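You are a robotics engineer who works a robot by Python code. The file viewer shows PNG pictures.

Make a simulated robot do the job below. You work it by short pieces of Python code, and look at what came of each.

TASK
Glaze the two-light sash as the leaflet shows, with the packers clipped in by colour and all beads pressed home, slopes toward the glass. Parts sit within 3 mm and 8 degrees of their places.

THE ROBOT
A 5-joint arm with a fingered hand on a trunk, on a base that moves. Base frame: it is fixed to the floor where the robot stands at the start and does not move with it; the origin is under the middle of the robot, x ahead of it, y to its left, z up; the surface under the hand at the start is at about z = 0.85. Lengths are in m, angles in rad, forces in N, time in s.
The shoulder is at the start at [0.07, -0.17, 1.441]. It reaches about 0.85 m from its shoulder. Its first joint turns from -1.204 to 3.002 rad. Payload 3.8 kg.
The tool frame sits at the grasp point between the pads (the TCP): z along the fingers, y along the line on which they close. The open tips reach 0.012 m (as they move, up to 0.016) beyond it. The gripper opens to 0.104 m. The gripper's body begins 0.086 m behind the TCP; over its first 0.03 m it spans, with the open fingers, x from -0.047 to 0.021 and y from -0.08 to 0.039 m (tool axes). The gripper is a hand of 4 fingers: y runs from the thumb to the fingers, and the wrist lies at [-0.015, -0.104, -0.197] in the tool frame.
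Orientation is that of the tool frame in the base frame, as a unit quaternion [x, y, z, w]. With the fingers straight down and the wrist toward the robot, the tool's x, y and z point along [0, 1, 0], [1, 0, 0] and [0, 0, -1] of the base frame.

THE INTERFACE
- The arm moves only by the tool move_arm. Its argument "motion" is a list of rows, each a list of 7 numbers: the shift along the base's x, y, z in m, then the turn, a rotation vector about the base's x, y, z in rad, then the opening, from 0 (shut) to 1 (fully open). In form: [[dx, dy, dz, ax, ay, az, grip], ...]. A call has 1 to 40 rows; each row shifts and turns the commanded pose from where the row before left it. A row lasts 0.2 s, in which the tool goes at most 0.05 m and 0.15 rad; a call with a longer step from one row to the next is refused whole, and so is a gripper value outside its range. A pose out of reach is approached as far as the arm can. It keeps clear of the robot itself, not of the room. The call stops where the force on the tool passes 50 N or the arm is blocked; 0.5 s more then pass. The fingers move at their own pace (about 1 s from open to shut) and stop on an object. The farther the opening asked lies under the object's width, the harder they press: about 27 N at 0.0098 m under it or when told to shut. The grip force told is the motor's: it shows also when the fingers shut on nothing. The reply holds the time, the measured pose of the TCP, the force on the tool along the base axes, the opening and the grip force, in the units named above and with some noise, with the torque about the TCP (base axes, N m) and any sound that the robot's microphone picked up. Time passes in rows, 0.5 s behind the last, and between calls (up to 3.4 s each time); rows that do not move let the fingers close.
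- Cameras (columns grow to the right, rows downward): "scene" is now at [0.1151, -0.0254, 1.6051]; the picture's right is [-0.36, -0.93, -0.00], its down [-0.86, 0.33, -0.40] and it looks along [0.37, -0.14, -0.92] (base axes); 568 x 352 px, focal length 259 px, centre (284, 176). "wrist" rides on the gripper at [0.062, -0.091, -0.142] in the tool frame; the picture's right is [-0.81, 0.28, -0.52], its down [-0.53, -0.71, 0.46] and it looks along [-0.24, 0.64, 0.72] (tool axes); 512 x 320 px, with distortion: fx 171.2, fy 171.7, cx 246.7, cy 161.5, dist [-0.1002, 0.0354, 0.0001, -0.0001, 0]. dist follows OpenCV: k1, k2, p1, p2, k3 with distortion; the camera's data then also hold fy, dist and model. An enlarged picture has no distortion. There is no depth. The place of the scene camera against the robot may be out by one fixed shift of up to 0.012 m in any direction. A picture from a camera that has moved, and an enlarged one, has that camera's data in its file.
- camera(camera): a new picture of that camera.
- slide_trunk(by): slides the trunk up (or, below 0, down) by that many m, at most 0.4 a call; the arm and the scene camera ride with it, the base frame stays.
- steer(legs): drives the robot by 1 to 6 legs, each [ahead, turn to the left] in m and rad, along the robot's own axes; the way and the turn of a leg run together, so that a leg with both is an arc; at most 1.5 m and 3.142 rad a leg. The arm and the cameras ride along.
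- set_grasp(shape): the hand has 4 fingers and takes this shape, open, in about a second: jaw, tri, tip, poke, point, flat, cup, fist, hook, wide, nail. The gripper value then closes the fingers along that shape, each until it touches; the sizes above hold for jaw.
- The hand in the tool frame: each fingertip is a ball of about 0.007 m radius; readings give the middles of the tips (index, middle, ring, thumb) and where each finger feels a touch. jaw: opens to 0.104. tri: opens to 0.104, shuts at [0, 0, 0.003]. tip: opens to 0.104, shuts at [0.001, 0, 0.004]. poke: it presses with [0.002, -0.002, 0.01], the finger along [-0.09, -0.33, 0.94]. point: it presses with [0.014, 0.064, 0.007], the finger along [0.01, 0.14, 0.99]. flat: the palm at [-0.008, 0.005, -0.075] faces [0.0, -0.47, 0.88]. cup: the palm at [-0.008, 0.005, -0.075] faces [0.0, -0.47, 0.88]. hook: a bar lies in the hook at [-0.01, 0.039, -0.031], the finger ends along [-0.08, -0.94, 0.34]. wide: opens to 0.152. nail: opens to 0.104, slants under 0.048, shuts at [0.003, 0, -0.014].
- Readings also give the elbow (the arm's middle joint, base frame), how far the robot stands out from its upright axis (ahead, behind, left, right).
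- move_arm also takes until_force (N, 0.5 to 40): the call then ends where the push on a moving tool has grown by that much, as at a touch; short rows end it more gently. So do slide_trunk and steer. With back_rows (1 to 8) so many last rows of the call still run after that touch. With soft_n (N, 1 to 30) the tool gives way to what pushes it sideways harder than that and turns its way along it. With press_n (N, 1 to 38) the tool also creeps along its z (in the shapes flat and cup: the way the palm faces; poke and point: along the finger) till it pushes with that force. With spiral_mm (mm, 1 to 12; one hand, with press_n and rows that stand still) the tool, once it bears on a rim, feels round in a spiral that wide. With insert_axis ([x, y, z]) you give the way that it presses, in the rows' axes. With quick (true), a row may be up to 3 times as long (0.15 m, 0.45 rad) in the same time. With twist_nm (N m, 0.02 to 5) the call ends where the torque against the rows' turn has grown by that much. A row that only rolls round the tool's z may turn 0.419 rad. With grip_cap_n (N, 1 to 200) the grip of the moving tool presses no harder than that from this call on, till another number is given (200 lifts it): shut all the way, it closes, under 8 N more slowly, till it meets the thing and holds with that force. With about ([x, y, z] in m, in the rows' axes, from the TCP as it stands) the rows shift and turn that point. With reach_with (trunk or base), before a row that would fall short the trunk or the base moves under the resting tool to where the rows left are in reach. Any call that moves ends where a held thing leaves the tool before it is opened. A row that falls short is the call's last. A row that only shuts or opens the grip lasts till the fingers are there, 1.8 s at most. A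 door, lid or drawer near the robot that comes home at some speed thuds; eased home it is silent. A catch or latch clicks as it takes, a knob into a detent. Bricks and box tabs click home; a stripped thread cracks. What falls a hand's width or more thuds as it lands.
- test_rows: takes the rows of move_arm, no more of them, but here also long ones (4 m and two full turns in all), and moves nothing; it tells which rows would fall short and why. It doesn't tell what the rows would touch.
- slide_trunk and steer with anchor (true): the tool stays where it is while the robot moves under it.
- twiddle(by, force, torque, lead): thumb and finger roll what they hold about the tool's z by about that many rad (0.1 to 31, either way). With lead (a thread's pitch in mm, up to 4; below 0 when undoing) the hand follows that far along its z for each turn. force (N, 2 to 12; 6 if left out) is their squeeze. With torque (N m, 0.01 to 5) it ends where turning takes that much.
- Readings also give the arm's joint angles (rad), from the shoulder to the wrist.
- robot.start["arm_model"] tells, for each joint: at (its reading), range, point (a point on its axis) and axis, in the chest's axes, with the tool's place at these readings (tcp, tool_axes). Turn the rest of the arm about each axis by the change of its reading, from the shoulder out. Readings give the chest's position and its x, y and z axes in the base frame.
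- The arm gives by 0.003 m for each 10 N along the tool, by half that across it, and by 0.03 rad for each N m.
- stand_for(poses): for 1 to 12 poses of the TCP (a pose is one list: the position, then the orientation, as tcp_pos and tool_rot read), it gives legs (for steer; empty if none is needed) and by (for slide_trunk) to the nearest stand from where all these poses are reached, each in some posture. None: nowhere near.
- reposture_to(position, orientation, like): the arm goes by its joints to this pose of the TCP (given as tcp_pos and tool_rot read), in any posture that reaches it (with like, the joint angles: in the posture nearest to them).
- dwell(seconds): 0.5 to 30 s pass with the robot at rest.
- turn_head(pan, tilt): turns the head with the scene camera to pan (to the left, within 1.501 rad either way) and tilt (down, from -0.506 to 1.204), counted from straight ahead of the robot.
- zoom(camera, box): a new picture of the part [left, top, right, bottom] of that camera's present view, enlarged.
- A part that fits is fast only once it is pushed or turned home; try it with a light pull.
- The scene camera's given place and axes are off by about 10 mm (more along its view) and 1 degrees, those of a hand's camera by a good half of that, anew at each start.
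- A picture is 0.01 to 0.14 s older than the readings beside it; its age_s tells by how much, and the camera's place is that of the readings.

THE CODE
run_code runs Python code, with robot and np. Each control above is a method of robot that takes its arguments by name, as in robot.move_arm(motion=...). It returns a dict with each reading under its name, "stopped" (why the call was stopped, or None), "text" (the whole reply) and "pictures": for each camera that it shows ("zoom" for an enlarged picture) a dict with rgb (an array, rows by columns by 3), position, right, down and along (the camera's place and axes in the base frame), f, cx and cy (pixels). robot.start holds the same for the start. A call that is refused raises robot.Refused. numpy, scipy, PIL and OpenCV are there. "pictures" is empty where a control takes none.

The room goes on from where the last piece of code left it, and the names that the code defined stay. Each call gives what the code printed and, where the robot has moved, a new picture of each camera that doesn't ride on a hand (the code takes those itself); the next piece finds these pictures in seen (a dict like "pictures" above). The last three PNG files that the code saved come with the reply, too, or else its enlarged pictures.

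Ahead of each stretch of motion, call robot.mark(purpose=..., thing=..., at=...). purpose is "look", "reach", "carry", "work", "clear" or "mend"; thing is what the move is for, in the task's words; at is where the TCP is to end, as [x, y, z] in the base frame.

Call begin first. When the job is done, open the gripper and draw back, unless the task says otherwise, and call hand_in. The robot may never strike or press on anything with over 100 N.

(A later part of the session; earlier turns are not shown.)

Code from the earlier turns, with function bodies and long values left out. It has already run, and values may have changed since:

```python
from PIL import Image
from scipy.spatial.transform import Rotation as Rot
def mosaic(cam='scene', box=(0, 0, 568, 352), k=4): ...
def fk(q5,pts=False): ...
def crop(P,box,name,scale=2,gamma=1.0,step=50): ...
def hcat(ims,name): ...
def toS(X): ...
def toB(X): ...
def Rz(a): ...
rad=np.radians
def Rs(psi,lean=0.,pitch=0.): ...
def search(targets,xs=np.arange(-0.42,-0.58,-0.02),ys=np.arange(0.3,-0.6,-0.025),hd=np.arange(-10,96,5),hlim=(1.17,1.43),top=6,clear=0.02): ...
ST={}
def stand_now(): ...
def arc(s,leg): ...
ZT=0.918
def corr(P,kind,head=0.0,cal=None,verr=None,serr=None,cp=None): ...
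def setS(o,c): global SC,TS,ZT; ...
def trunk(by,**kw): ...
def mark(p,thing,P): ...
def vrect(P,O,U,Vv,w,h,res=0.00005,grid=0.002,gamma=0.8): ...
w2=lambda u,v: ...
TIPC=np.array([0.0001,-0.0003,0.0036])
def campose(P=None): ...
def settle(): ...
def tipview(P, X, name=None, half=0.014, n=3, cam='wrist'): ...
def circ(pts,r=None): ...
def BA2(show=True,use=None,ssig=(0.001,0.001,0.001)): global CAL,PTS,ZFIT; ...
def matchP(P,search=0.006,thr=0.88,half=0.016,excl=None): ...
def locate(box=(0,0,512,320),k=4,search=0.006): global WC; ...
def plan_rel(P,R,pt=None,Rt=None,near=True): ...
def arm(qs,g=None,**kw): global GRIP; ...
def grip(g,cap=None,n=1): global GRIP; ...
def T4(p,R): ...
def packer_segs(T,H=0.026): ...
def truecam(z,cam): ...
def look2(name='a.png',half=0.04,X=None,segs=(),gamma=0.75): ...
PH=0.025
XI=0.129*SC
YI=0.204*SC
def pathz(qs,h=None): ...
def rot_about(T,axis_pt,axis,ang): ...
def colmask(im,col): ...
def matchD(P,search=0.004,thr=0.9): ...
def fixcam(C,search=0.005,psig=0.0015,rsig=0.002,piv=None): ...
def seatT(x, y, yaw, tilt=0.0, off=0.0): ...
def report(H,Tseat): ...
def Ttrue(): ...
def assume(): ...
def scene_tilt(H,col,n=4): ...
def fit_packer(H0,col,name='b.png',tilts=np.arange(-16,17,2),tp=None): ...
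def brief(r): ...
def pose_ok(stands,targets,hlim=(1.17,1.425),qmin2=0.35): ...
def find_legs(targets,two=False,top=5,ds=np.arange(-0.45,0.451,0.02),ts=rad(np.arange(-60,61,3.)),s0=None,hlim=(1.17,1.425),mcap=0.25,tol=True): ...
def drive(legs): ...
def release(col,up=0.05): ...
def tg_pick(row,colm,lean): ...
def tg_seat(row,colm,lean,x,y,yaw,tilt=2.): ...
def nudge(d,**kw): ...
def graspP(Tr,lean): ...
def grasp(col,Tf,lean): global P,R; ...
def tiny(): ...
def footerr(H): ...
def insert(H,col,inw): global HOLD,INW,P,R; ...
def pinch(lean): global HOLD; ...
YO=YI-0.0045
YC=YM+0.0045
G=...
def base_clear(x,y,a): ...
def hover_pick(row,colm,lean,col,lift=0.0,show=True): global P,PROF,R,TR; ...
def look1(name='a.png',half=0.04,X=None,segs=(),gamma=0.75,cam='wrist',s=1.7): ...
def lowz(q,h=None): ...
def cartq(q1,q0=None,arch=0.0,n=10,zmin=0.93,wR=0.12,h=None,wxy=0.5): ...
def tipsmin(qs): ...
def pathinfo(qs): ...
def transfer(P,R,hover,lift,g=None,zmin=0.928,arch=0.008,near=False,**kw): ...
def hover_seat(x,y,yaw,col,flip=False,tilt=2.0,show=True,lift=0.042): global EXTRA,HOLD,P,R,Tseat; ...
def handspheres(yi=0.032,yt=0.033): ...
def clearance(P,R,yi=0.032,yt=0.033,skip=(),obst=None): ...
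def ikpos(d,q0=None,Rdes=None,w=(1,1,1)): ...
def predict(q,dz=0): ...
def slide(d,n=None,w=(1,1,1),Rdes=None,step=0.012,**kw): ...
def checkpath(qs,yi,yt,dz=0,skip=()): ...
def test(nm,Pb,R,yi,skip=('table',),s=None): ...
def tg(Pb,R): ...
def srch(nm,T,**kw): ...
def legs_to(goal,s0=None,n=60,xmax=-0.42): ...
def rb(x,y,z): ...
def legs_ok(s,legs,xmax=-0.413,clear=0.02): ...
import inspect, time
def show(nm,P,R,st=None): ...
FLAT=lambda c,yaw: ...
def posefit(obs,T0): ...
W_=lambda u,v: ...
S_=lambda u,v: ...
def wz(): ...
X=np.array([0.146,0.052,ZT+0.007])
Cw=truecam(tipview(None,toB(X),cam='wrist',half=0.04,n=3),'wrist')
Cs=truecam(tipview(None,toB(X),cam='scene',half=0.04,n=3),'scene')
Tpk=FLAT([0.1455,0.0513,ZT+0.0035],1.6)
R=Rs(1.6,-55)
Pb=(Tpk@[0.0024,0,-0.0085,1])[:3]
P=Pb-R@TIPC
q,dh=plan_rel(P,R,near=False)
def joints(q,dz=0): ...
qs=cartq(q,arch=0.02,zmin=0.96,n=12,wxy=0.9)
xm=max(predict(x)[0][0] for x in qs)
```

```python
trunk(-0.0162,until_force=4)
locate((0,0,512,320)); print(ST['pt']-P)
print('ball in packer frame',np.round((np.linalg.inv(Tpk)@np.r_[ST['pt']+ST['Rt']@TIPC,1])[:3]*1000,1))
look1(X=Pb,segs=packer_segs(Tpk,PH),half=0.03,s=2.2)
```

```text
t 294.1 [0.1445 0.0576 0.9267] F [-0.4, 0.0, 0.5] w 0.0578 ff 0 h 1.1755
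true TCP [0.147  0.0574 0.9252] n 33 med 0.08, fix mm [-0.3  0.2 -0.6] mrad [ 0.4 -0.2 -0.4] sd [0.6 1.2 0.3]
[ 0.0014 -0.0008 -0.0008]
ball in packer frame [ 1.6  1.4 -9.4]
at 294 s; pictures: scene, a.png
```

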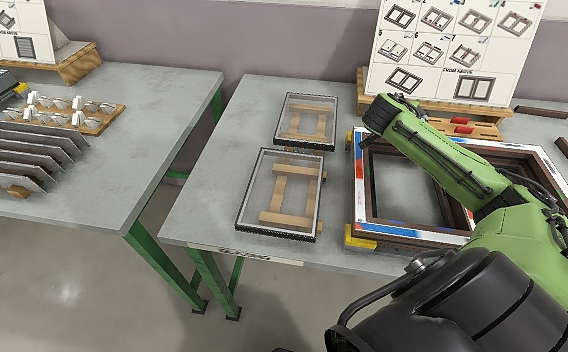

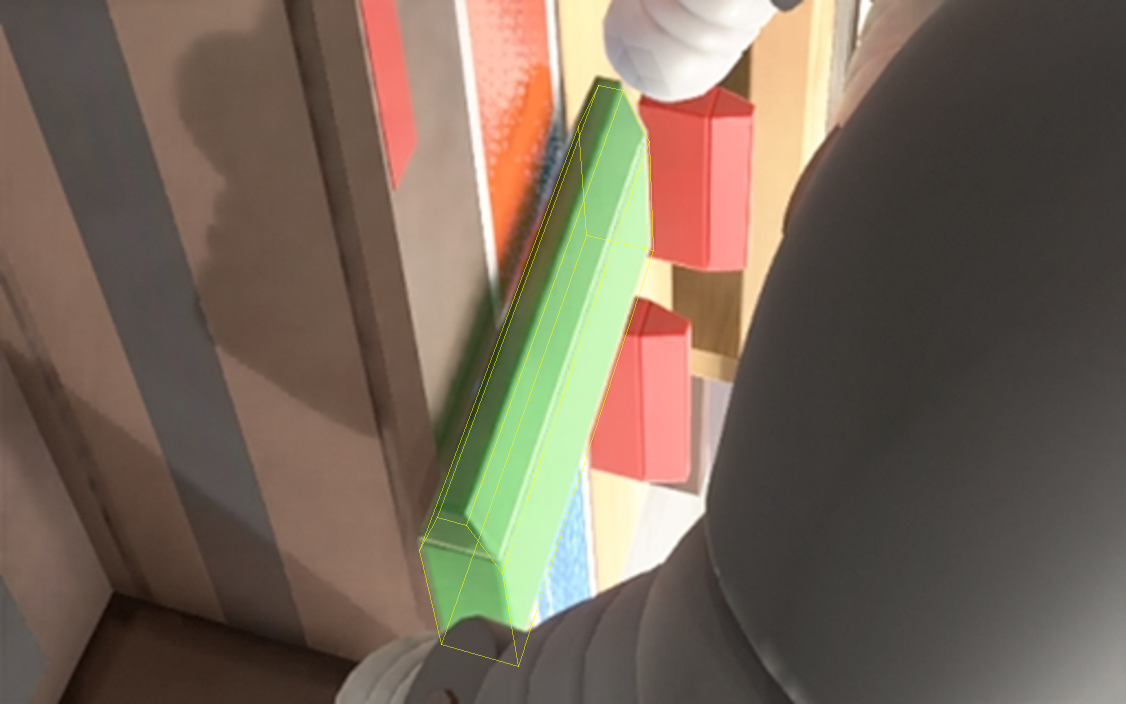

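```python
trunk(0.0006)
locate((0,0,512,320))
print('ball in packer frame',np.round((np.linalg.inv(Tpk)@np.r_[ST['pt']+ST['Rt']@TIPC,1])[:3]*1000,1))
look1(X=Pb,segs=packer_segs(Tpk,PH),half=0.03,s=2.2)
```

```text
t 294.6 [0.1444 0.0573 0.9266] F [-0.1, 0.1, 0.9] w 0.0578 ff 0 h 1.1755
true TCP [0.147  0.0571 0.9251] n 35 med 0.09, fix mm [-0.4  0.2 -0.6] mrad [ 0.3 -0.4 -0.5] sd [0.6 1.2 0.3]
ball in packer frame [ 1.5  1.3 -9.6]
at 295 s; pictures: scene, a.png
```

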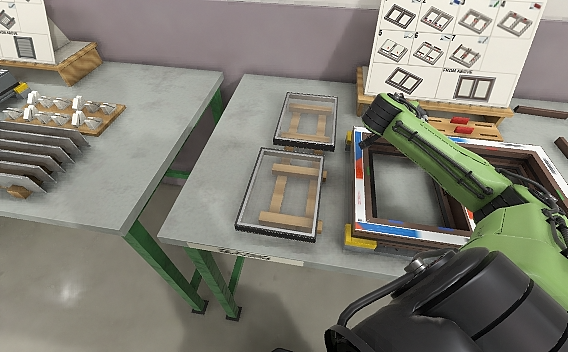

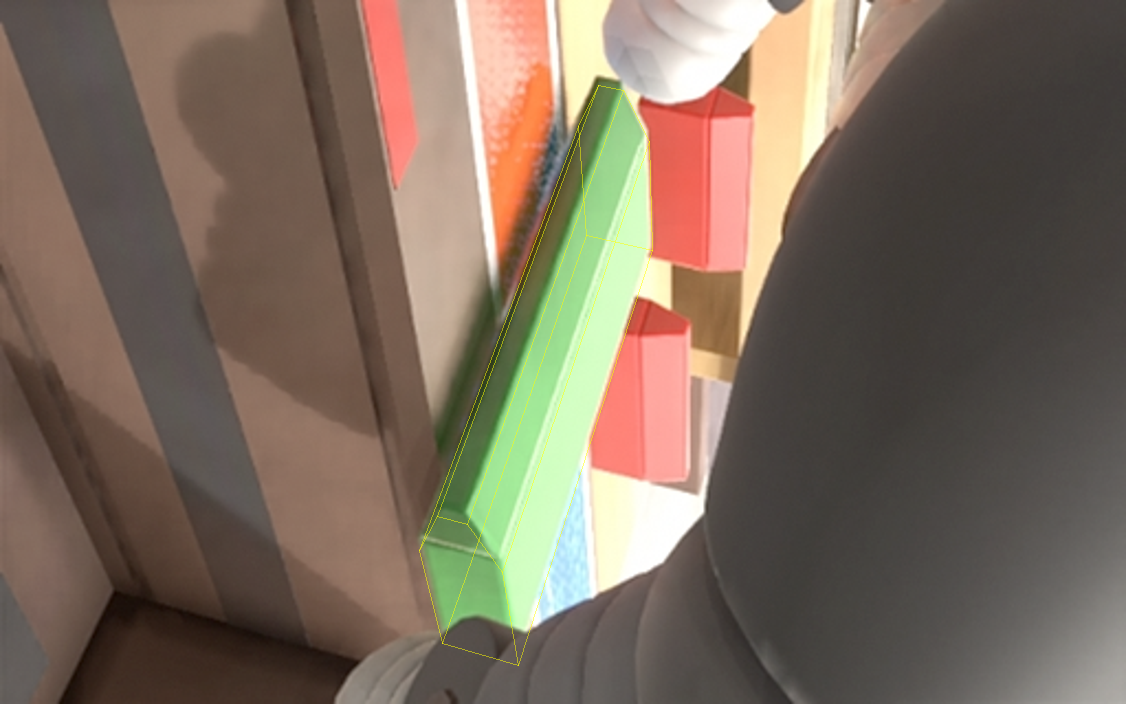

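```python
trunk(0.001)
locate((0,0,512,320))
print('ball in packer frame',np.round((np.linalg.inv(Tpk)@np.r_[ST['pt']+ST['Rt']@TIPC,1])[:3]*1000,1))
look1(X=Pb,segs=packer_segs(Tpk,PH),half=0.03,s=2.2)
```

```text
t 295.1 [0.1447 0.0564 0.9266] F [-0.1, -0.3, -0.5] w 0.0578 ff 0 h 1.1755
true TCP [0.1472 0.0567 0.9259] n 32 med 0.08, fix mm [-0.2  0.2 -0.6] mrad [ 0.5 -0.2 -0.3] sd [0.7 1.2 0.3]
ball in packer frame [  2.3   1.5 -10. ]
at 295 s; pictures: scene, a.png
```

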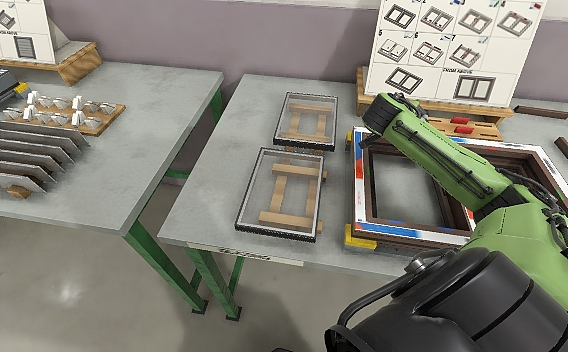

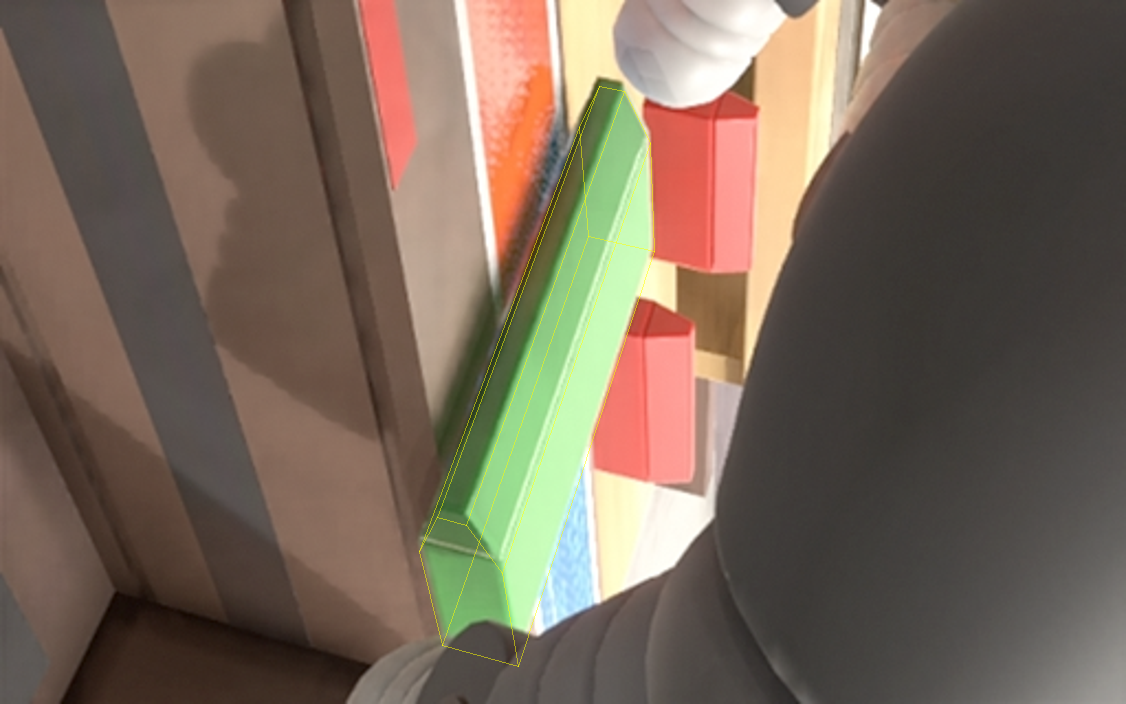

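```python
HOLD=np.linalg.inv(Ttrue())@Tpk
r=grip(0.30,cap=15); tc=r['touch']; print(tc)
for i in (0,3): print('touch-tip in packer frame',np.round(HOLD[:3,:3].T@(np.array(tc[i])-r['fingertips'][i])*1000,1),'tip',np.round((np.linalg.inv(HOLD)@np.r_[r['fingertips'][i],1])[:3]*1000,1))
HOLD[1,3]=(tc[0][1]+tc[3][1])/2
assume(); look1(X=Pb,segs=packer_segs(Ttrue()@HOLD,PH),half=0.03,s=2.2)
```

```text
t 296.4 [0.1435 0.0558 0.9278] F [0.4, 0.6, 0.3] w 0.0385 ff 15 h 1.1755
  tips [0.0008, 0.026, 0.0043] [-0.0009, -0.0276, 0.0026]
[[0.0003, 0.0218, 0.004], None, None, [-0.0002, -0.0221, 0.0028]]
touch-tip in packer frame [ 0.6 -4.2 -0.1] tip [  1.3  27.8 -10. ]
touch-tip in packer frame [-0.7  5.5  0.3] tip [  3.8 -25.8 -10. ]
at 296 s; pictures: scene, a.png
```

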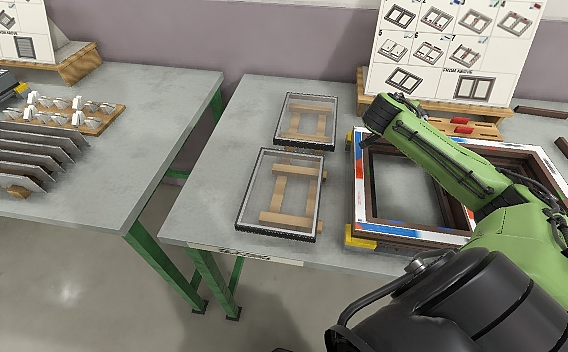

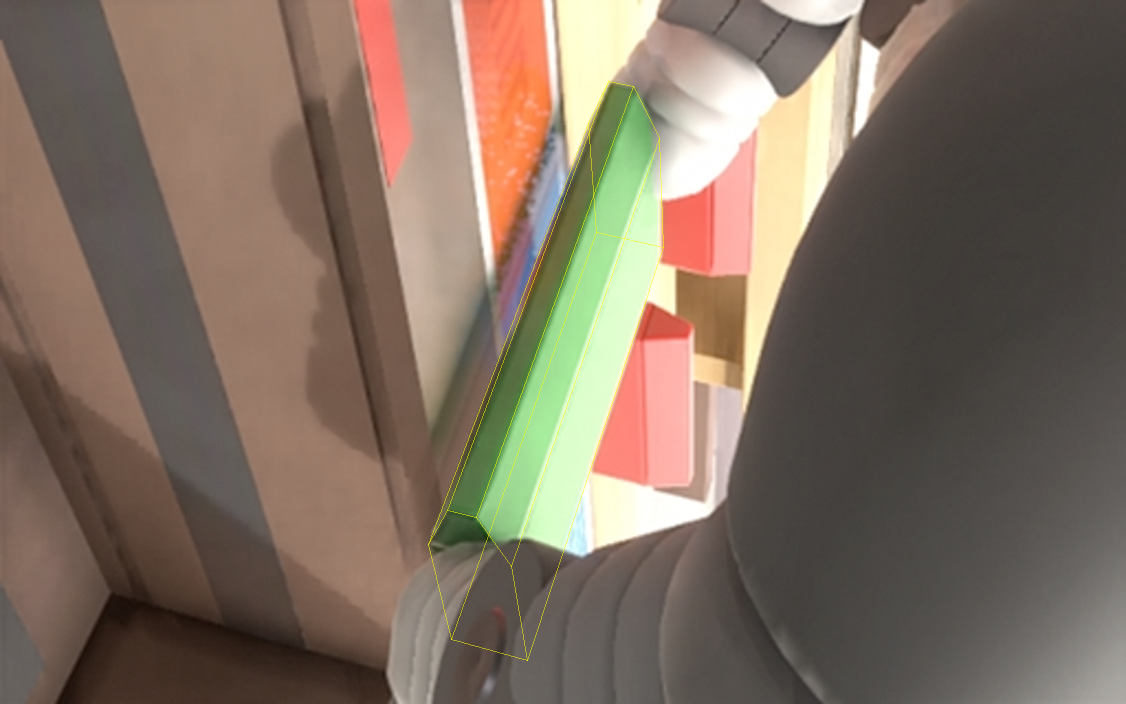

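```python
BX=[175,135,325,229]
z0=wz()
r=trunk(0.005); print(r.get('touch'),r['fingertips'][0],r['fingertips'][3])
r=brief(robot.dwell(seconds=1.5)); print(r.get('touch'),r['fingertips'][0],r['fingertips'][3])
z1=wz()
def diffpic(z0,z1):
    a=np.asarray(z0['rgb']).astype(float); b=np.asarray(z1['rgb']).astype(float)
    hcat([crop(z0,(0,0,999,999),None,1.2,0.7,0),crop(z1,(0,0,999,999),None,1.2,0.7,0),Image.fromarray(np.clip(128+3*(b-a),0,255).astype(np.uint8)).resize((614,384))],'a.png')
diffpic(z0,z1)
```

```text
t 297.3 [0.1442 0.0581 0.9318] F [1.0, -0.4, 0.1] w 0.0385 ff 15 h 1.1795
[[-0.0002, 0.0217, 0.0037], None, None, [0.0002, -0.0223, 0.0029]] [0.0008, 0.026, 0.0043] [-0.0009, -0.0276, 0.0026]
t 298.8 [0.1441 0.0582 0.9322] F [-0.4, 0.1, 0.2] w 0.0385 ff 15 h 1.1795
[[0.0011, 0.0218, 0.004], None, None, [-0.0001, -0.0213, 0.0039]] [0.0008, 0.026, 0.0043] [-0.0009, -0.0276, 0.0026]
at 299 s; pictures: scene, a.png
```

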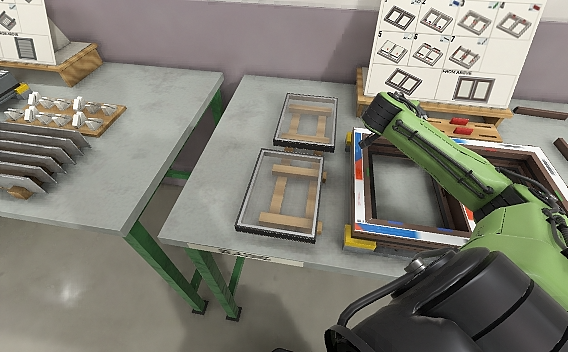

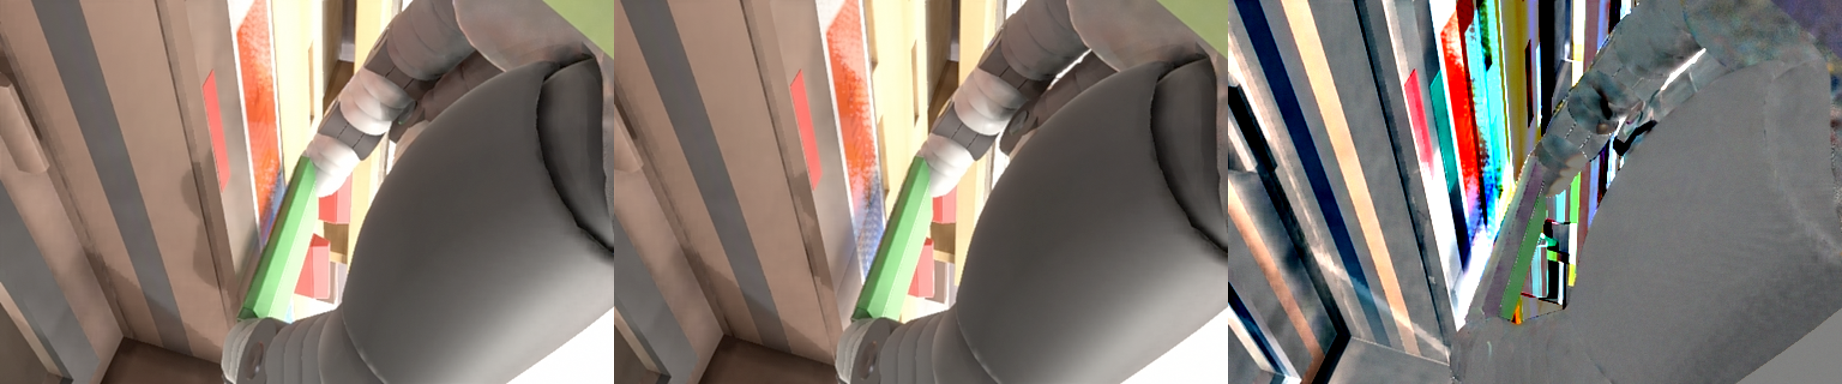

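```python
assume()
Tseat=seatT(0,YO,-90,3.0,0.0002); Tt=Tseat@np.linalg.inv(HOLD); P=Tt[:3,3]; R=Tt[:3,:3]; print(P,np.degrees(np.arcsin(R[1,2])))
q,dh=plan_rel(P,R,near=False); print(np.round(q,2),dh,ST['cp'][2]+dh)
up=dh+0.05
EXTRA=np.array([(HOLD@[0,a,-PH,1])[:3] for a in (-.022,.022)])
qs=cartq(q,arch=0.03,zmin=0.924,h=ST['cp'][2]+up,n=12); EXTRA=np.zeros((0,3))
for x in qs: print(np.round(predict(x,up)[0],3),np.round(predict(x)[1][:,2],2))
mark('carry','green packer',P)
trunk(up); r=arm(qs,step=0.028,astep=0.09); print(r.get('touch'))
locate((0,0,512,320)); Tp=report(HOLD,Tseat)
look2(X=Tp[:3,3]-[0,0,.012],segs=packer_segs(Tp,PH),half=0.03)
```

```text
[0.0002 0.1934 0.8956] 37.9779656233389
[-0.66  0.98  1.59 -0.04  1.9 ] 0.21802588495956599 1.397525884959566
[0.134 0.075 1.183] [ 0.02 -0.74 -0.67]
[0.122 0.091 1.165] [ 0.01 -0.64 -0.77]
[0.108 0.107 1.144] [ 0.01 -0.54 -0.84]
[0.092 0.123 1.119] [ 0.01 -0.43 -0.9 ]
[0.076 0.138 1.09 ] [ 0.05 -0.33 -0.94]
[0.059 0.151 1.059] [ 0.13 -0.22 -0.97]
[0.043 0.163 1.031] [ 0.2  -0.08 -0.98]
[0.029 0.173 1.009] [ 0.18  0.09 -0.98]
[0.02  0.18  0.991] [ 0.1   0.23 -0.97]
[0.013 0.185 0.976] [ 0.02  0.37 -0.93]
[0.006 0.189 0.962] [-0.    0.5  -0.86]
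[0.    0.193 0.946] [ 0.    0.62 -0.79]
t 302.4 [0.1445 0.057  1.1983] F [0.3, -0.4, 0.2] w 0.0385 ff 15 h 1.4472
t 307.8 [-0.0001  0.1926  0.9497] F [0.7, 0.6, -0.3] w 0.0383 ff 15 h 1.4472
[[-0.0003, 0.0212, 0.0044], None, None, [0.0001, -0.0221, 0.0025]]
true TCP [0.0014 0.1937 0.9493] n 47 med 0.05, fix mm [ 0.6  1.4 -0.6] mrad [0.  0.1 0.4] sd [0.4 0.2 0.6]
  foot err mm [ 1.2  0.3 53.7] rot deg [-0.1  0.2 -0.1]
at 308 s; pictures: scene, a.png
```

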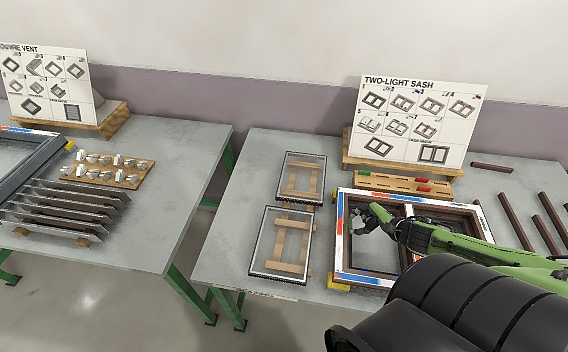

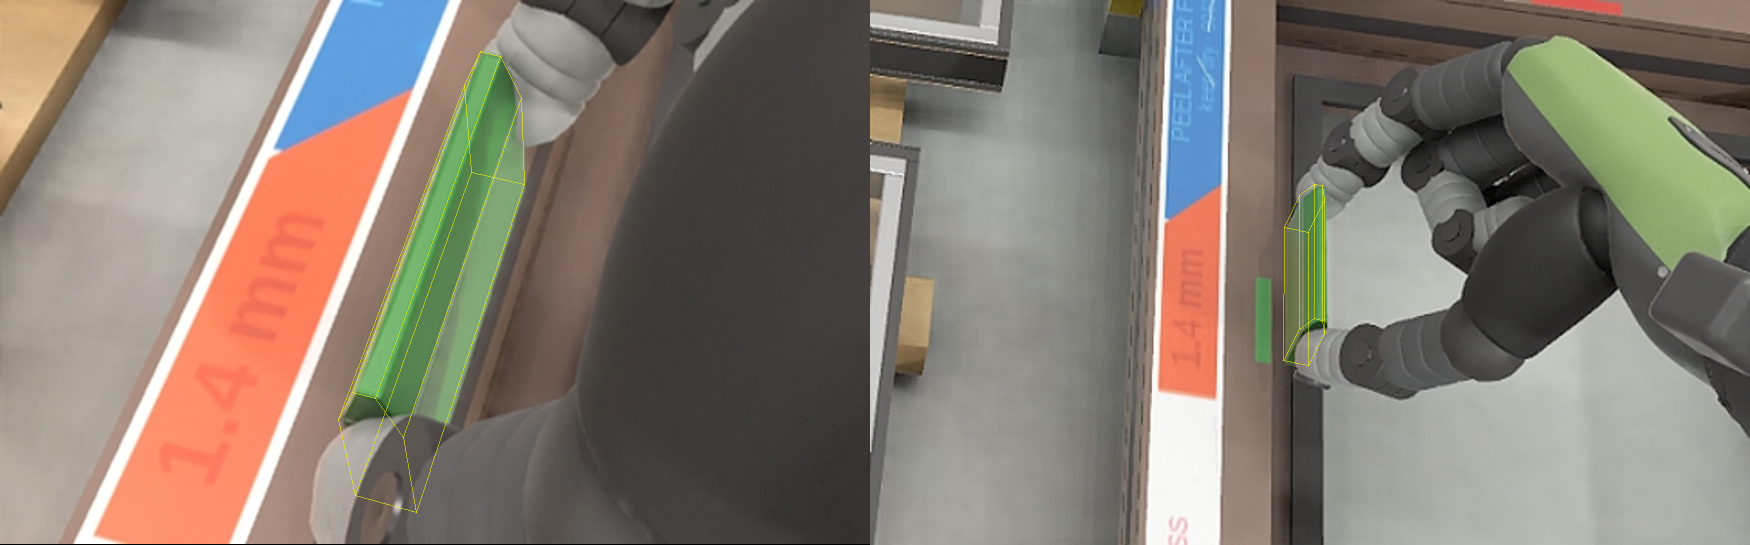

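```python
Cs=truecam(tipview(None,toB(ST['pt']),cam='scene',half=0.04,n=5),'scene')
zb=ST['pt'][2]-0.003
hcat([vrect(Cs,[0.0,YI,zz_],[0,-1,0],[1,0,0],0.04,0.09,res=0.0001,grid=0.002) for zz_ in (zb,zb-0.004,ZT)],'a.png')
```

```text
at 308 s; pictures: a.png
```

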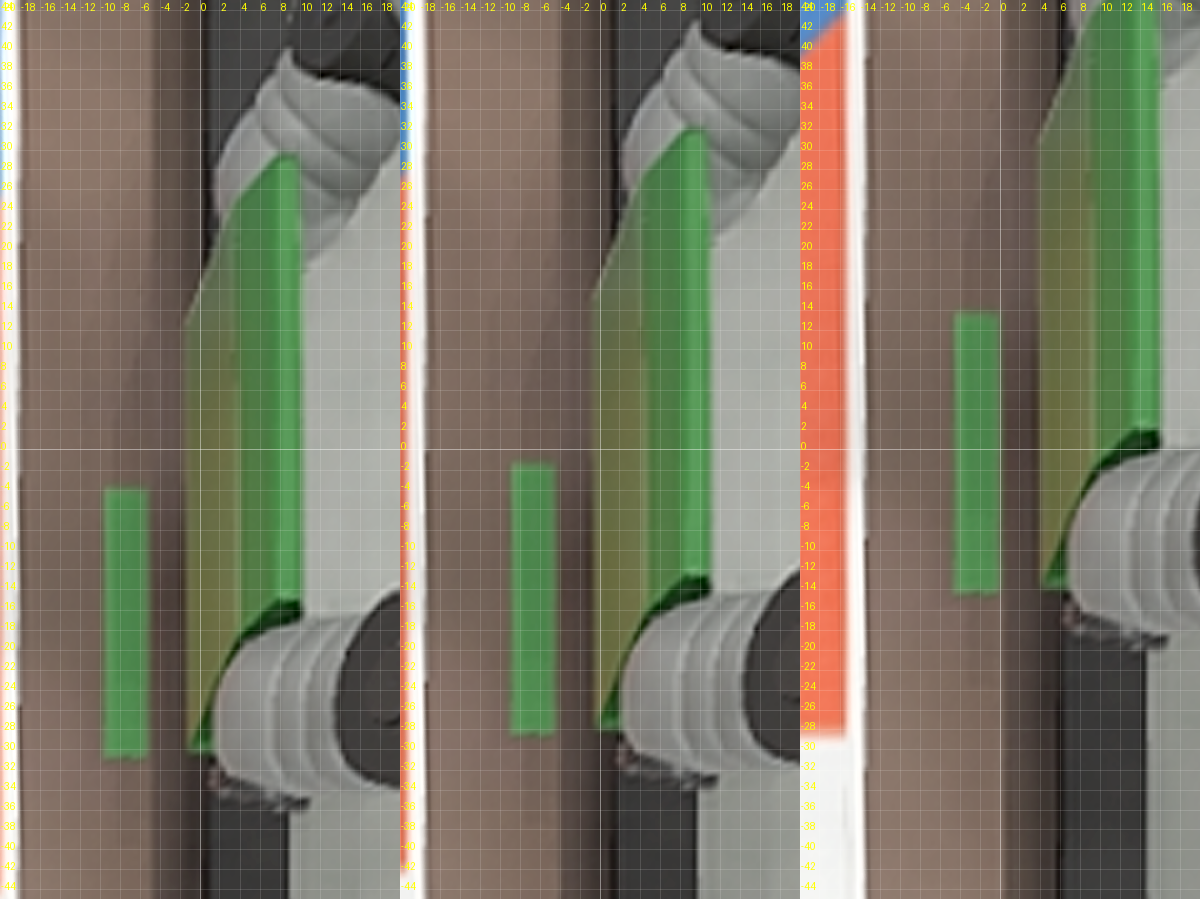

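```python
print(insert(HOLD,'green',[0,-1,0])); print(ST.get('touch'))
look2(X=Tseat[:3,3]-[0,0,.008],segs=packer_segs(seatT(0,YO,-90),PH),half=0.035)
```

```text
t 311.8 [-0.      0.1929  0.8949] F [-2.2, -1.1, 7.0] w 0.0386 ff 15 h 1.3927 snap
  foot err mm [ 3.1  1.4 -1.6] rot deg [0.2 0.3 0.1]
snap
[[0.0001, 0.0214, 0.0031], None, None, [0.0002, -0.0242, 0.0039]]
at 312 s; pictures: scene, a.png
```

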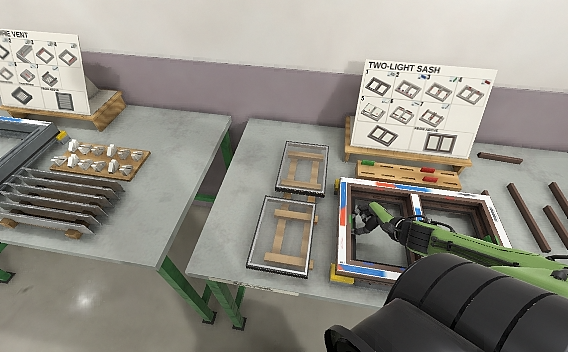

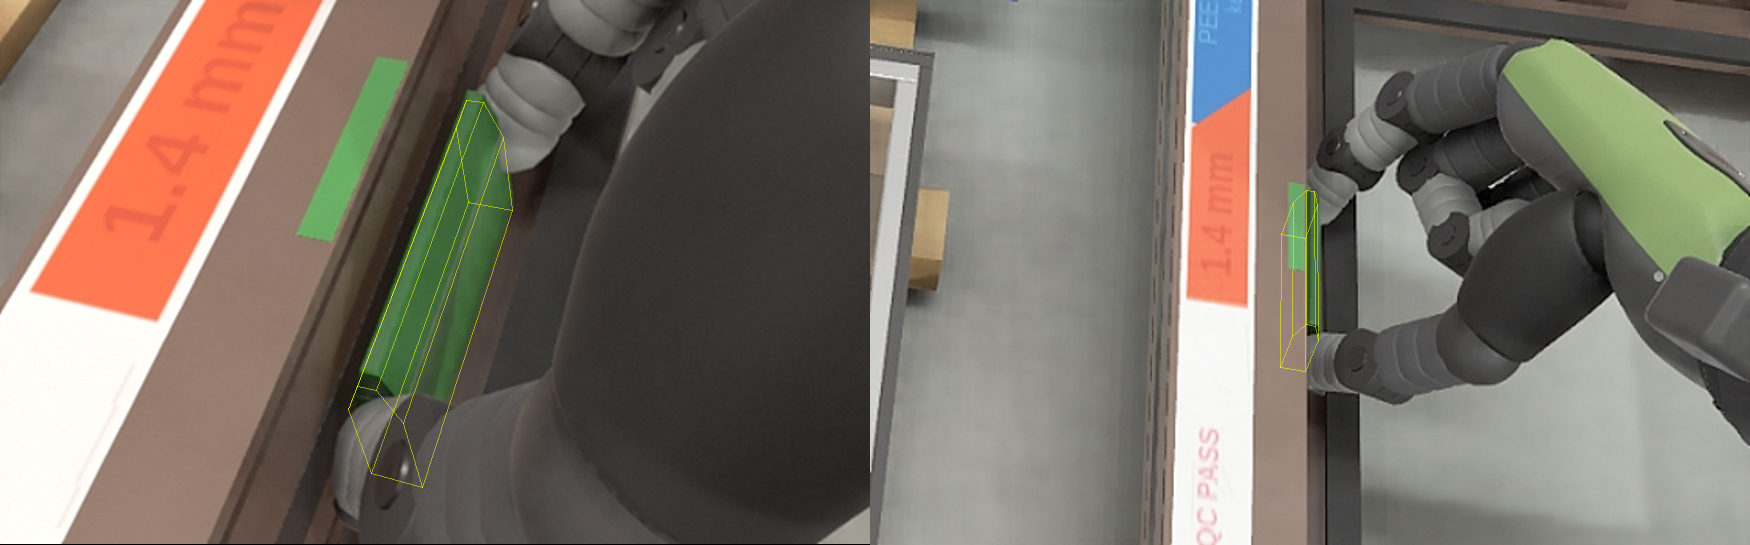

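```python
release('green packer',0.06)
XR=XI-0.0045
TG=[tg_pick('f',1,-15),G['LR']('f',1)]
TRn=lambda row,y:[tg_pick(row,4,-15),tg_seat(row,4,-15,XR,y,180)]
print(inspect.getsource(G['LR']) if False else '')
for nm,T in (('green LR',TG),('red L',TRn('n',0.1095*SC)),('red R',TRn('f',-0.1095*SC))):
    for Pp,Rr in T: show(nm,Pp,Rr)
print('green'); Lg=find_legs(TG,top=4)
print('green+redL'); Lg2=find_legs(TG+TRn('n',0.1095*SC),top=3)
print('green+reds'); Lg3=find_legs(TG+TRn('n',0.1095*SC)+TRn('f',-0.1095*SC),top=3,two=True)
tiny()
```

```text
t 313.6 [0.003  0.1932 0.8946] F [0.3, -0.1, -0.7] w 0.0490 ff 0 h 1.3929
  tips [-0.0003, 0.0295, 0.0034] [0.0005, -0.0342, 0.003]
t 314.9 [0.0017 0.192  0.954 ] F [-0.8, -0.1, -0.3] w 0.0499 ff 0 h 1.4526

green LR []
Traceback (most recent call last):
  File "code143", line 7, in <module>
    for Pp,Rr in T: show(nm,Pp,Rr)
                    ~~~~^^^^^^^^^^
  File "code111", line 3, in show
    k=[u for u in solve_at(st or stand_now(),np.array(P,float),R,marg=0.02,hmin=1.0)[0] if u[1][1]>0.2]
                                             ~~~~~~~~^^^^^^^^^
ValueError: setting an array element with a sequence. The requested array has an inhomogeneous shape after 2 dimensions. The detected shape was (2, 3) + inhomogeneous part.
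at 315 s; pictures: scene
```

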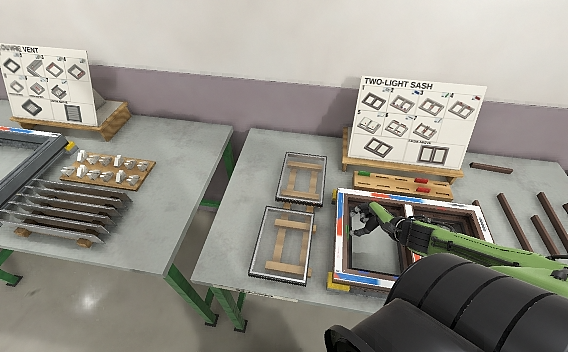

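```python
TG=G['LR']('f',1)
for nm,T in (('green LR',TG),('red L',TRn('n',0.1095*SC)),('red R',TRn('f',-0.1095*SC))):
    for Pp,Rr in T: show(nm+str(np.round(Pp,3)),Pp,Rr)
print('green'); Lg=find_legs(TG,top=4)
print('green+redL'); Lg2=find_legs(TG+TRn('n',0.1095*SC),top=3)
print('all'); res=search(TG+TRn('n',0.1095*SC)+TRn('f',-0.1095*SC),hlim=(1.12,1.43))
print('reds'); res2=search(TRn('n',0.1095*SC)+TRn('f',-0.1095*SC),hlim=(1.12,1.43))
tiny()
```

```text
green LR[0.256 0.14  0.912] []
green LR[0.    0.023 0.898] []
red L[ 0.212 -0.07   0.912] []
red L[0.12  0.11  0.898] [('h 1.277 m 0.26', array([-0.89,  1.69,  1.22,  0.67,  0.84]))]
red R[ 0.256 -0.07   0.912] []
red R[ 0.12  -0.109  0.898] []
green
green+redL
all
79 stands
  m 0.26 x -0.54 y -0.050 a 65 [1.14 1.38 1.32 1.3  1.24 1.41]
  m 0.24 x -0.52 y -0.000 a 60 [1.17 1.36 1.32 1.31 1.26 1.41]
  m 0.24 x -0.52 y 0.025 a 60 [1.19 1.38 1.33 1.32 1.26 1.41]
  m 0.23 x -0.54 y -0.000 a 60 [1.13 1.38 1.3  1.3  1.22 1.39]
  m 0.23 x -0.52 y 0.025 a 55 [1.13 1.34 1.3  1.28 1.23 1.39]
  m 0.23 x -0.52 y -0.025 a 60 [1.14 1.33 1.32 1.29 1.26 1.4 ]
reds
622 stands
  m 0.28 x -0.56 y -0.200 a 65 [1.23 1.16 1.14 1.33]
  m 0.28 x -0.54 y -0.200 a 65 [1.26 1.17 1.19 1.34]
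  m 0.28 x -0.56 y -0.175 a 65 [1.24 1.18 1.16 1.35]
  m 0.28 x -0.52 y -0.200 a 65 [1.28 1.18 1.22 1.35]
  m 0.28 x -0.56 y -0.150 a 60 [1.22 1.15 1.12 1.33]
  m 0.28 x -0.54 y -0.175 a 65 [1.27 1.19 1.2  1.36]
at 315 s; pictures: a.png
```

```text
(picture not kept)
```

```python
ALLT=TG+TRn('n',0.1095*SC)+TRn('f',-0.1095*SC)
goal=(-0.515,0.02,rad(60))
print(pose_ok([np.array(goal)+d for d in ([0,0,0],[.01,0,0],[-.01,0,0],[0,.015,0],[0,-.015,0],[0,0,.025],[0,0,-.025])],ALLT,(1.1,1.44)))
L=legs_to(goal)
def sweep(L,pts=None):
    assume(); s=stand_now(); loc=Rz(-s[2])@(ST['pt']-[s[0],s[1],0]); out=[]
    for lg in L:
        for f in (0.33,0.66,1):
            u_=arc(s,(lg[0]*f,lg[1]*f)); out.append((np.round(u_[:2],2).tolist(),round(float(np.degrees(u_[2]))),np.round(Rz(u_[2])@loc+[u_[0],u_[1],0],2).tolist()))
        s=u_
    for o in out: print('  ',o)
sweep(L); tiny()
```

```text
(array([0.2388, 0.2365, 0.2413, 0.2373, 0.2406, 0.2439, 0.2348]), array([[1.1928, 1.3717, 1.3313, 1.3223, 1.2663, 1.4128],
       [1.2078, 1.3627, 1.3431, 1.3268, 1.2835, 1.4201],
       [1.1759, 1.3803, 1.3186, 1.3173, 1.2468, 1.405 ],
       [1.204 , 1.3822, 1.3313, 1.3327, 1.2638, 1.4133],
       [1.1806, 1.3593, 1.3304, 1.3114, 1.2675, 1.4114],
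       [1.2066, 1.3816, 1.3378, 1.3328, 1.2725, 1.4189],
       [1.1779, 1.3611, 1.3246, 1.3115, 1.2593, 1.4064]]))
  legs [(0.045, 51), (-0.223, 16), (-0.098, -47)] cost 0.88
   ([-0.55, 0.3], 57, [0.02, 0.37, 0.95])
   ([-0.54, 0.32], 74, [-0.02, 0.54, 0.95])
   ([-0.54, 0.33], 91, [-0.11, 0.7, 0.95])
   ([-0.53, 0.26], 96, [-0.14, 0.67, 0.95])
   ([-0.52, 0.19], 101, [-0.17, 0.63, 0.95])
   ([-0.5, 0.11], 107, [-0.19, 0.59, 0.95])
   ([-0.5, 0.08], 91, [-0.07, 0.45, 0.95])
   ([-0.5, 0.05], 76, [0.01, 0.29, 0.95])
   ([-0.52, 0.02], 60, [0.04, 0.11, 0.95])
at 315 s; pictures: a.png
```

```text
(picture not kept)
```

```python
mark('reach','green packer',TG[0][0])
drive(L)
print(pose_ok([np.array(stand_now())],ALLT,(1.1,1.44)))
brief(robot.turn_head(pan=-1.1,tilt=0.85))
locate((0,0,512,320))
```

```text
t 321.1 [0.0464 0.1141 0.9537] F [0.9, 0.2, 0.6] w 0.0502 ff 0 h 1.4512
  stand -0.512 0.022 60.0
(array([0.2379]), array([[1.1993, 1.3707, 1.3352, 1.3253, 1.2716, 1.4154]]))
t 322.5 [0.0461 0.1139 0.9539] F [-0.3, 0.0, -0.1] w 0.0502 ff 0 h 1.4525
Traceback (most recent call last):
  File "code41", line 32, in locate
    WC,x,info=fixcam(C,search=search,piv=p)
              ~~~~~~^^^^^^^^^^^^^^^^^^^^^^^
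  File "code49", line 38, in fixcam
    m=matchD(app(x),search=search if it==0 else 0.002)
  File "code49", line 14, in matchD
    im,_,_=rect(P,ZT,XR,YR,RES); sr=int(search/RES); out=[]
           ~~~~^^^^^^^^^^^^^^^^
  File "code30", line 10, in rect
    xs=xr[1]-(np.arange(int(round((xr[1]-xr[0])/res)))+0.5)*res; ys=yr[1]-(np.arange(int(round((yr[1]-yr[0])/res)))+0.5)*res
       ~~^^^
IndexError: invalid index to scalar variable.
at 323 s; pictures: scene, 2538_zoom.png, 2539_zoom.png, 2540_zoom.png
```

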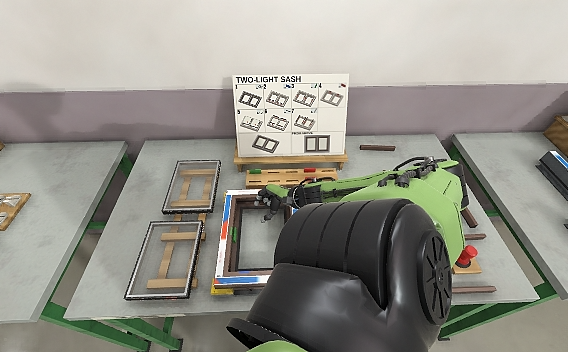

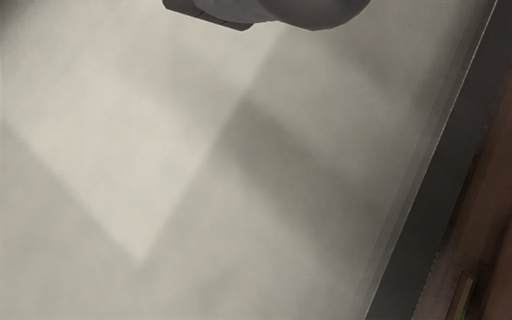

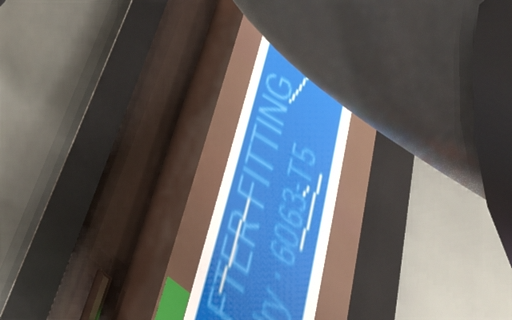

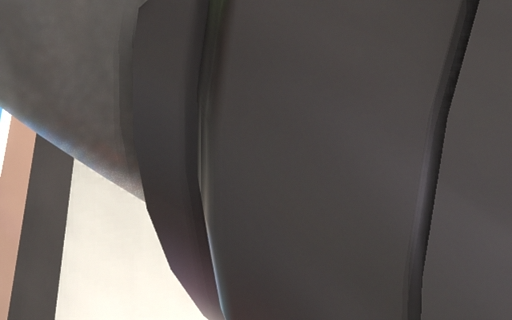

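```python
import linecache,re
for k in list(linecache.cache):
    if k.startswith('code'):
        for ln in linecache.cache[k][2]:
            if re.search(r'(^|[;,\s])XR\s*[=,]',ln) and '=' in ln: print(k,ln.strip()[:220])
import types,dis
used=set()
def gl(c):
    for i in dis.get_instructions(c):
        if i.opname=='LOAD_GLOBAL': used.add(i.argval)
    for k in c.co_consts:
        if isinstance(k,types.CodeType): gl(k)
for n in ['locate','fixcam','matchD','rect','hover_pick','grasp','pinch','hover_seat','insert','transfer','cartq','plan_rel','ikv','armsol','fk','corr','campose','wmosaic','mosaic','fit_packer','scene_tilt','footerr','arm','jrows','tipsmin','pathinfo','lowz','zz','tg_seat','graspP','clearance','base_clear','colmask','toS','toB']: gl(globals()[n].__code__)
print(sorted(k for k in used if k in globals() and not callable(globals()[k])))
tiny()
```

```text
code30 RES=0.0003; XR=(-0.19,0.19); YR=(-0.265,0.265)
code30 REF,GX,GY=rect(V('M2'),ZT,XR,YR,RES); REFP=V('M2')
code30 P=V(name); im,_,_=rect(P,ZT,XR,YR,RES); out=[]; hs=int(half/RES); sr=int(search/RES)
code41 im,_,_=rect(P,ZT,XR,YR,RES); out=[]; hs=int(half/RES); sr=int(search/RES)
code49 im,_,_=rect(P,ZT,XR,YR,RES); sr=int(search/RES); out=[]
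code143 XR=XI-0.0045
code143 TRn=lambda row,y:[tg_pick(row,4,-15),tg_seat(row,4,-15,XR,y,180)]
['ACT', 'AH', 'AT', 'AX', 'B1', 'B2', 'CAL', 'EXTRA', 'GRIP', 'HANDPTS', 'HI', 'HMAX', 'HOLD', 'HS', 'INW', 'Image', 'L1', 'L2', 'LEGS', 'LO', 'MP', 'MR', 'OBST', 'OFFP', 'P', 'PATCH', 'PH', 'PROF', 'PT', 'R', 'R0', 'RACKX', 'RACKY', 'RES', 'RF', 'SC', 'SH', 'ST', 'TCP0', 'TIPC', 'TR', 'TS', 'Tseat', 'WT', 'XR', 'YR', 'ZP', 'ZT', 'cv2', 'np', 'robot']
at 323 s; pictures: a.png
```

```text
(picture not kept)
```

```python
XR=(-0.19,0.19); XRED=XI-0.0045
locate((0,0,512,320))
Tf=hover_pick('f',1,-15,'green')
```

```text
true TCP [0.0482 0.1144 0.9542] n 79 med 0.07, fix mm [-0.4  0.6 -1.3] mrad [-0.1  1.  -1.1] sd [0.5 0.2 0.3]
  path: rows 14, lowest 0.942, highest TCP 1.162, most tilt 38 deg +0.000
t 325.8 [0.2544 0.138  1.1606] F [-0.2, 0.2, 0.2] w 0.0563 ff 0 h 1.4508
t 328.9 [0.2552 0.1379 0.9358] F [0.2, 0.7, -0.5] w 0.0563 ff 0 h 1.2261
true TCP [0.2564 0.1382 0.9349] n 37 med 0.04, fix mm [-0.1  0.4  0.6] mrad [ 0.1 -0.  -0. ] sd [0.2 0.6 0.7]
  fit 3.30 dx 0.7 mm tilt -0.0 yaw -0.2 dz -0.1
  packer at [0.2595 0.1395 0.9167] hand err [ 0.0008 -0.0016  0.0231]
at 329 s; pictures: scene, a.png
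```

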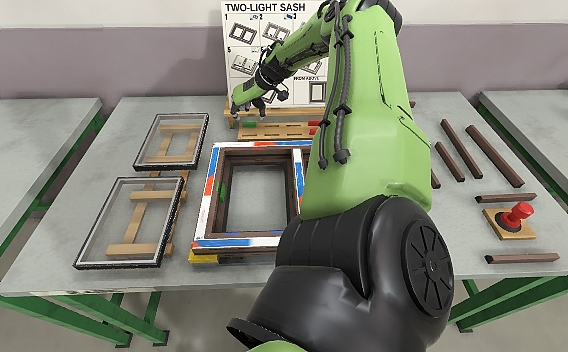

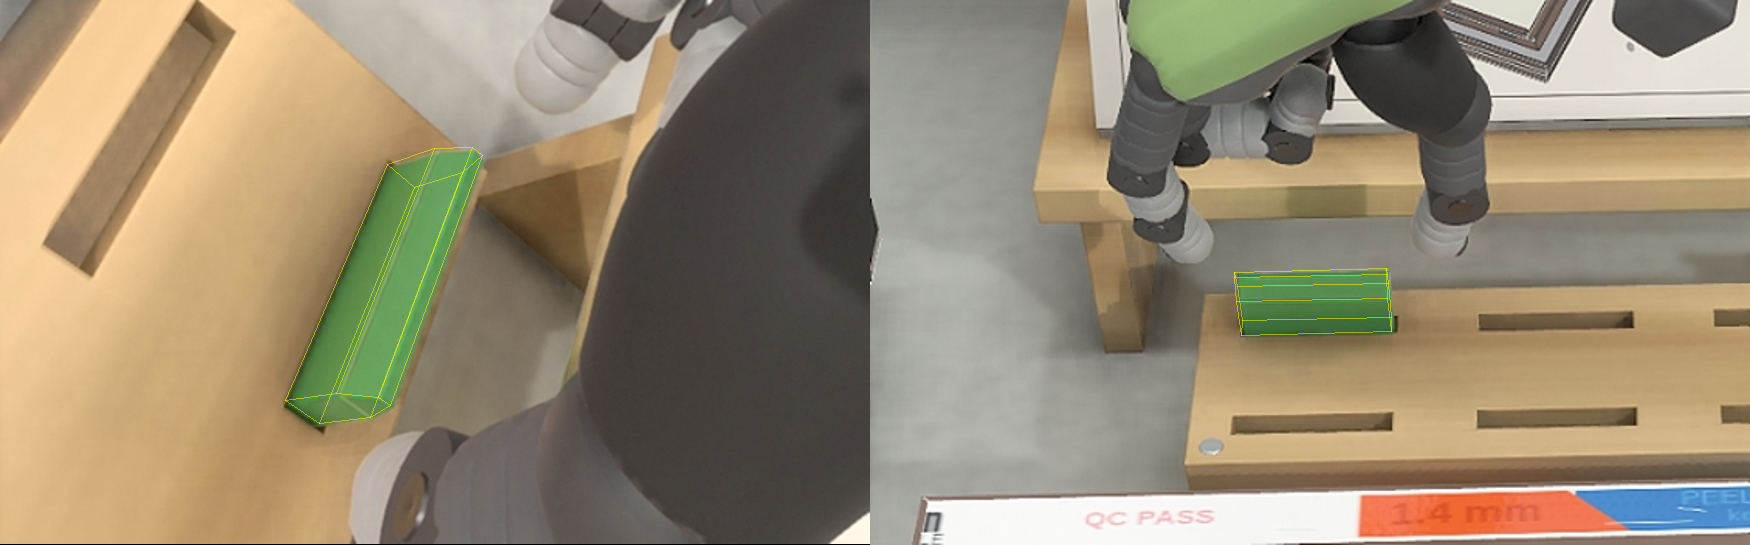

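```python
BV={}
BV['b1']=corr(mosaic(box=(400,90,568,300),k=5),'s',ST['th'])
Tf=TR.copy(); Tf[0,3]+=0.0003
grasp('green',Tf,-15)
crop(BV['b1'],(0,0,9999,9999),'a.png',1,0.9,0)
```

```text
t 330.8 [0.2554 0.1367 0.913 ] F [0.1, -0.3, 0.0] w 0.0563 ff 0 h 1.2026
true TCP [0.2562 0.1377 0.9112] n 35 med 0.08, fix mm [-0.3 -0.5 -0.2] mrad [-0.1 -0.1 -0.4] sd [0.1 0.6 0.6]
  at grasp: err [ 0.2 -2.1 -0.6]
t 331.9 [0.2552 0.1371 0.9126] F [-0.5, 0.4, -0.6] w 0.0383 ff 15 h 1.2026
  tips [0.0004, 0.0269, 0.0044] [-0.0003, -0.0277, 0.0029]
  touch [[0.0, 0.0216, 0.0047], None, None, [0.0009, -0.022, 0.0035]]
at 332 s; pictures: scene, a.png
```

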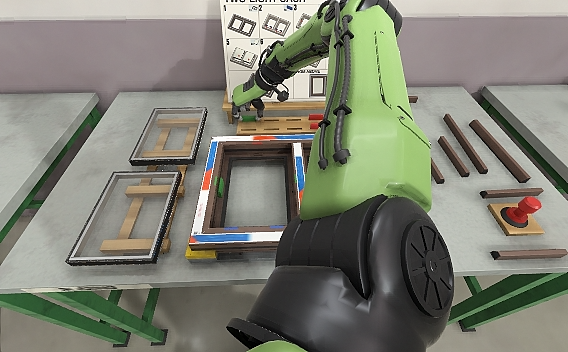

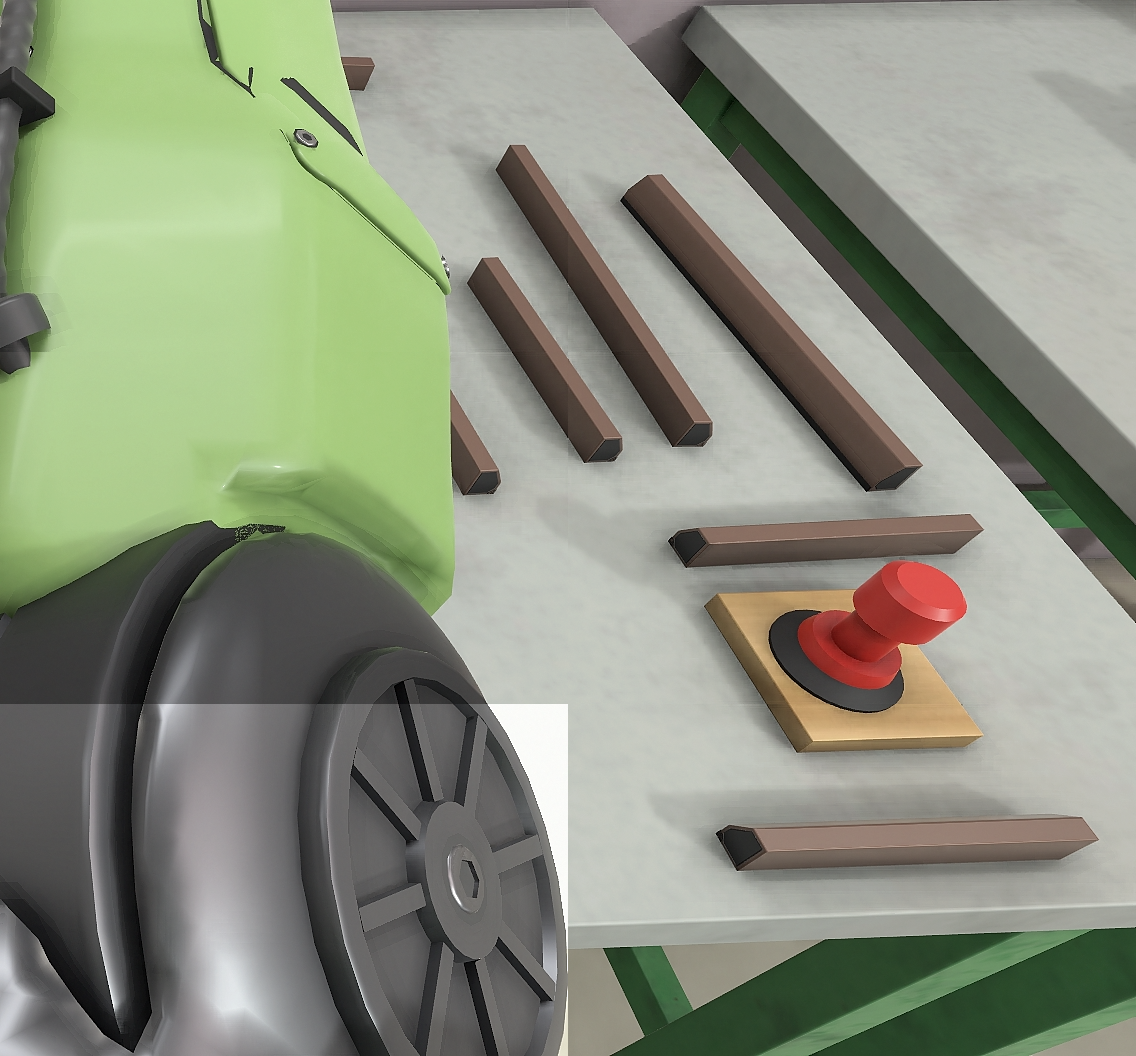

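```python
H=hover_seat(0,YC,90,'green',flip=True)
```

```text
path: rows 15, lowest 0.708, highest TCP 0.911, most tilt 17 deg +0.217
t 335.0 [0.2563 0.1376 1.1269] F [0.2, -0.5, -0.3] w 0.0373 ff 15 h 1.4170
t 338.5 [-0.0008  0.0218  0.9454] F [-0.5, 0.1, -0.6] w 0.0373 ff 15 h 1.4190
true TCP [0.0006 0.0232 0.9435] n 97 med 0.05, fix mm [-0.1  0.2  0.2] mrad [ 0.2 -0.1 -0.7] sd [0.4 0.2 0.2]
  fit 4.22 dx -0.9 mm tilt 0.2 yaw -0.6 dz 0.8
  foot err mm [ 0.3 -0.3 46.2] rot deg [-0.2 -0.5  0.2]
at 338 s; pictures: scene, a.png
```

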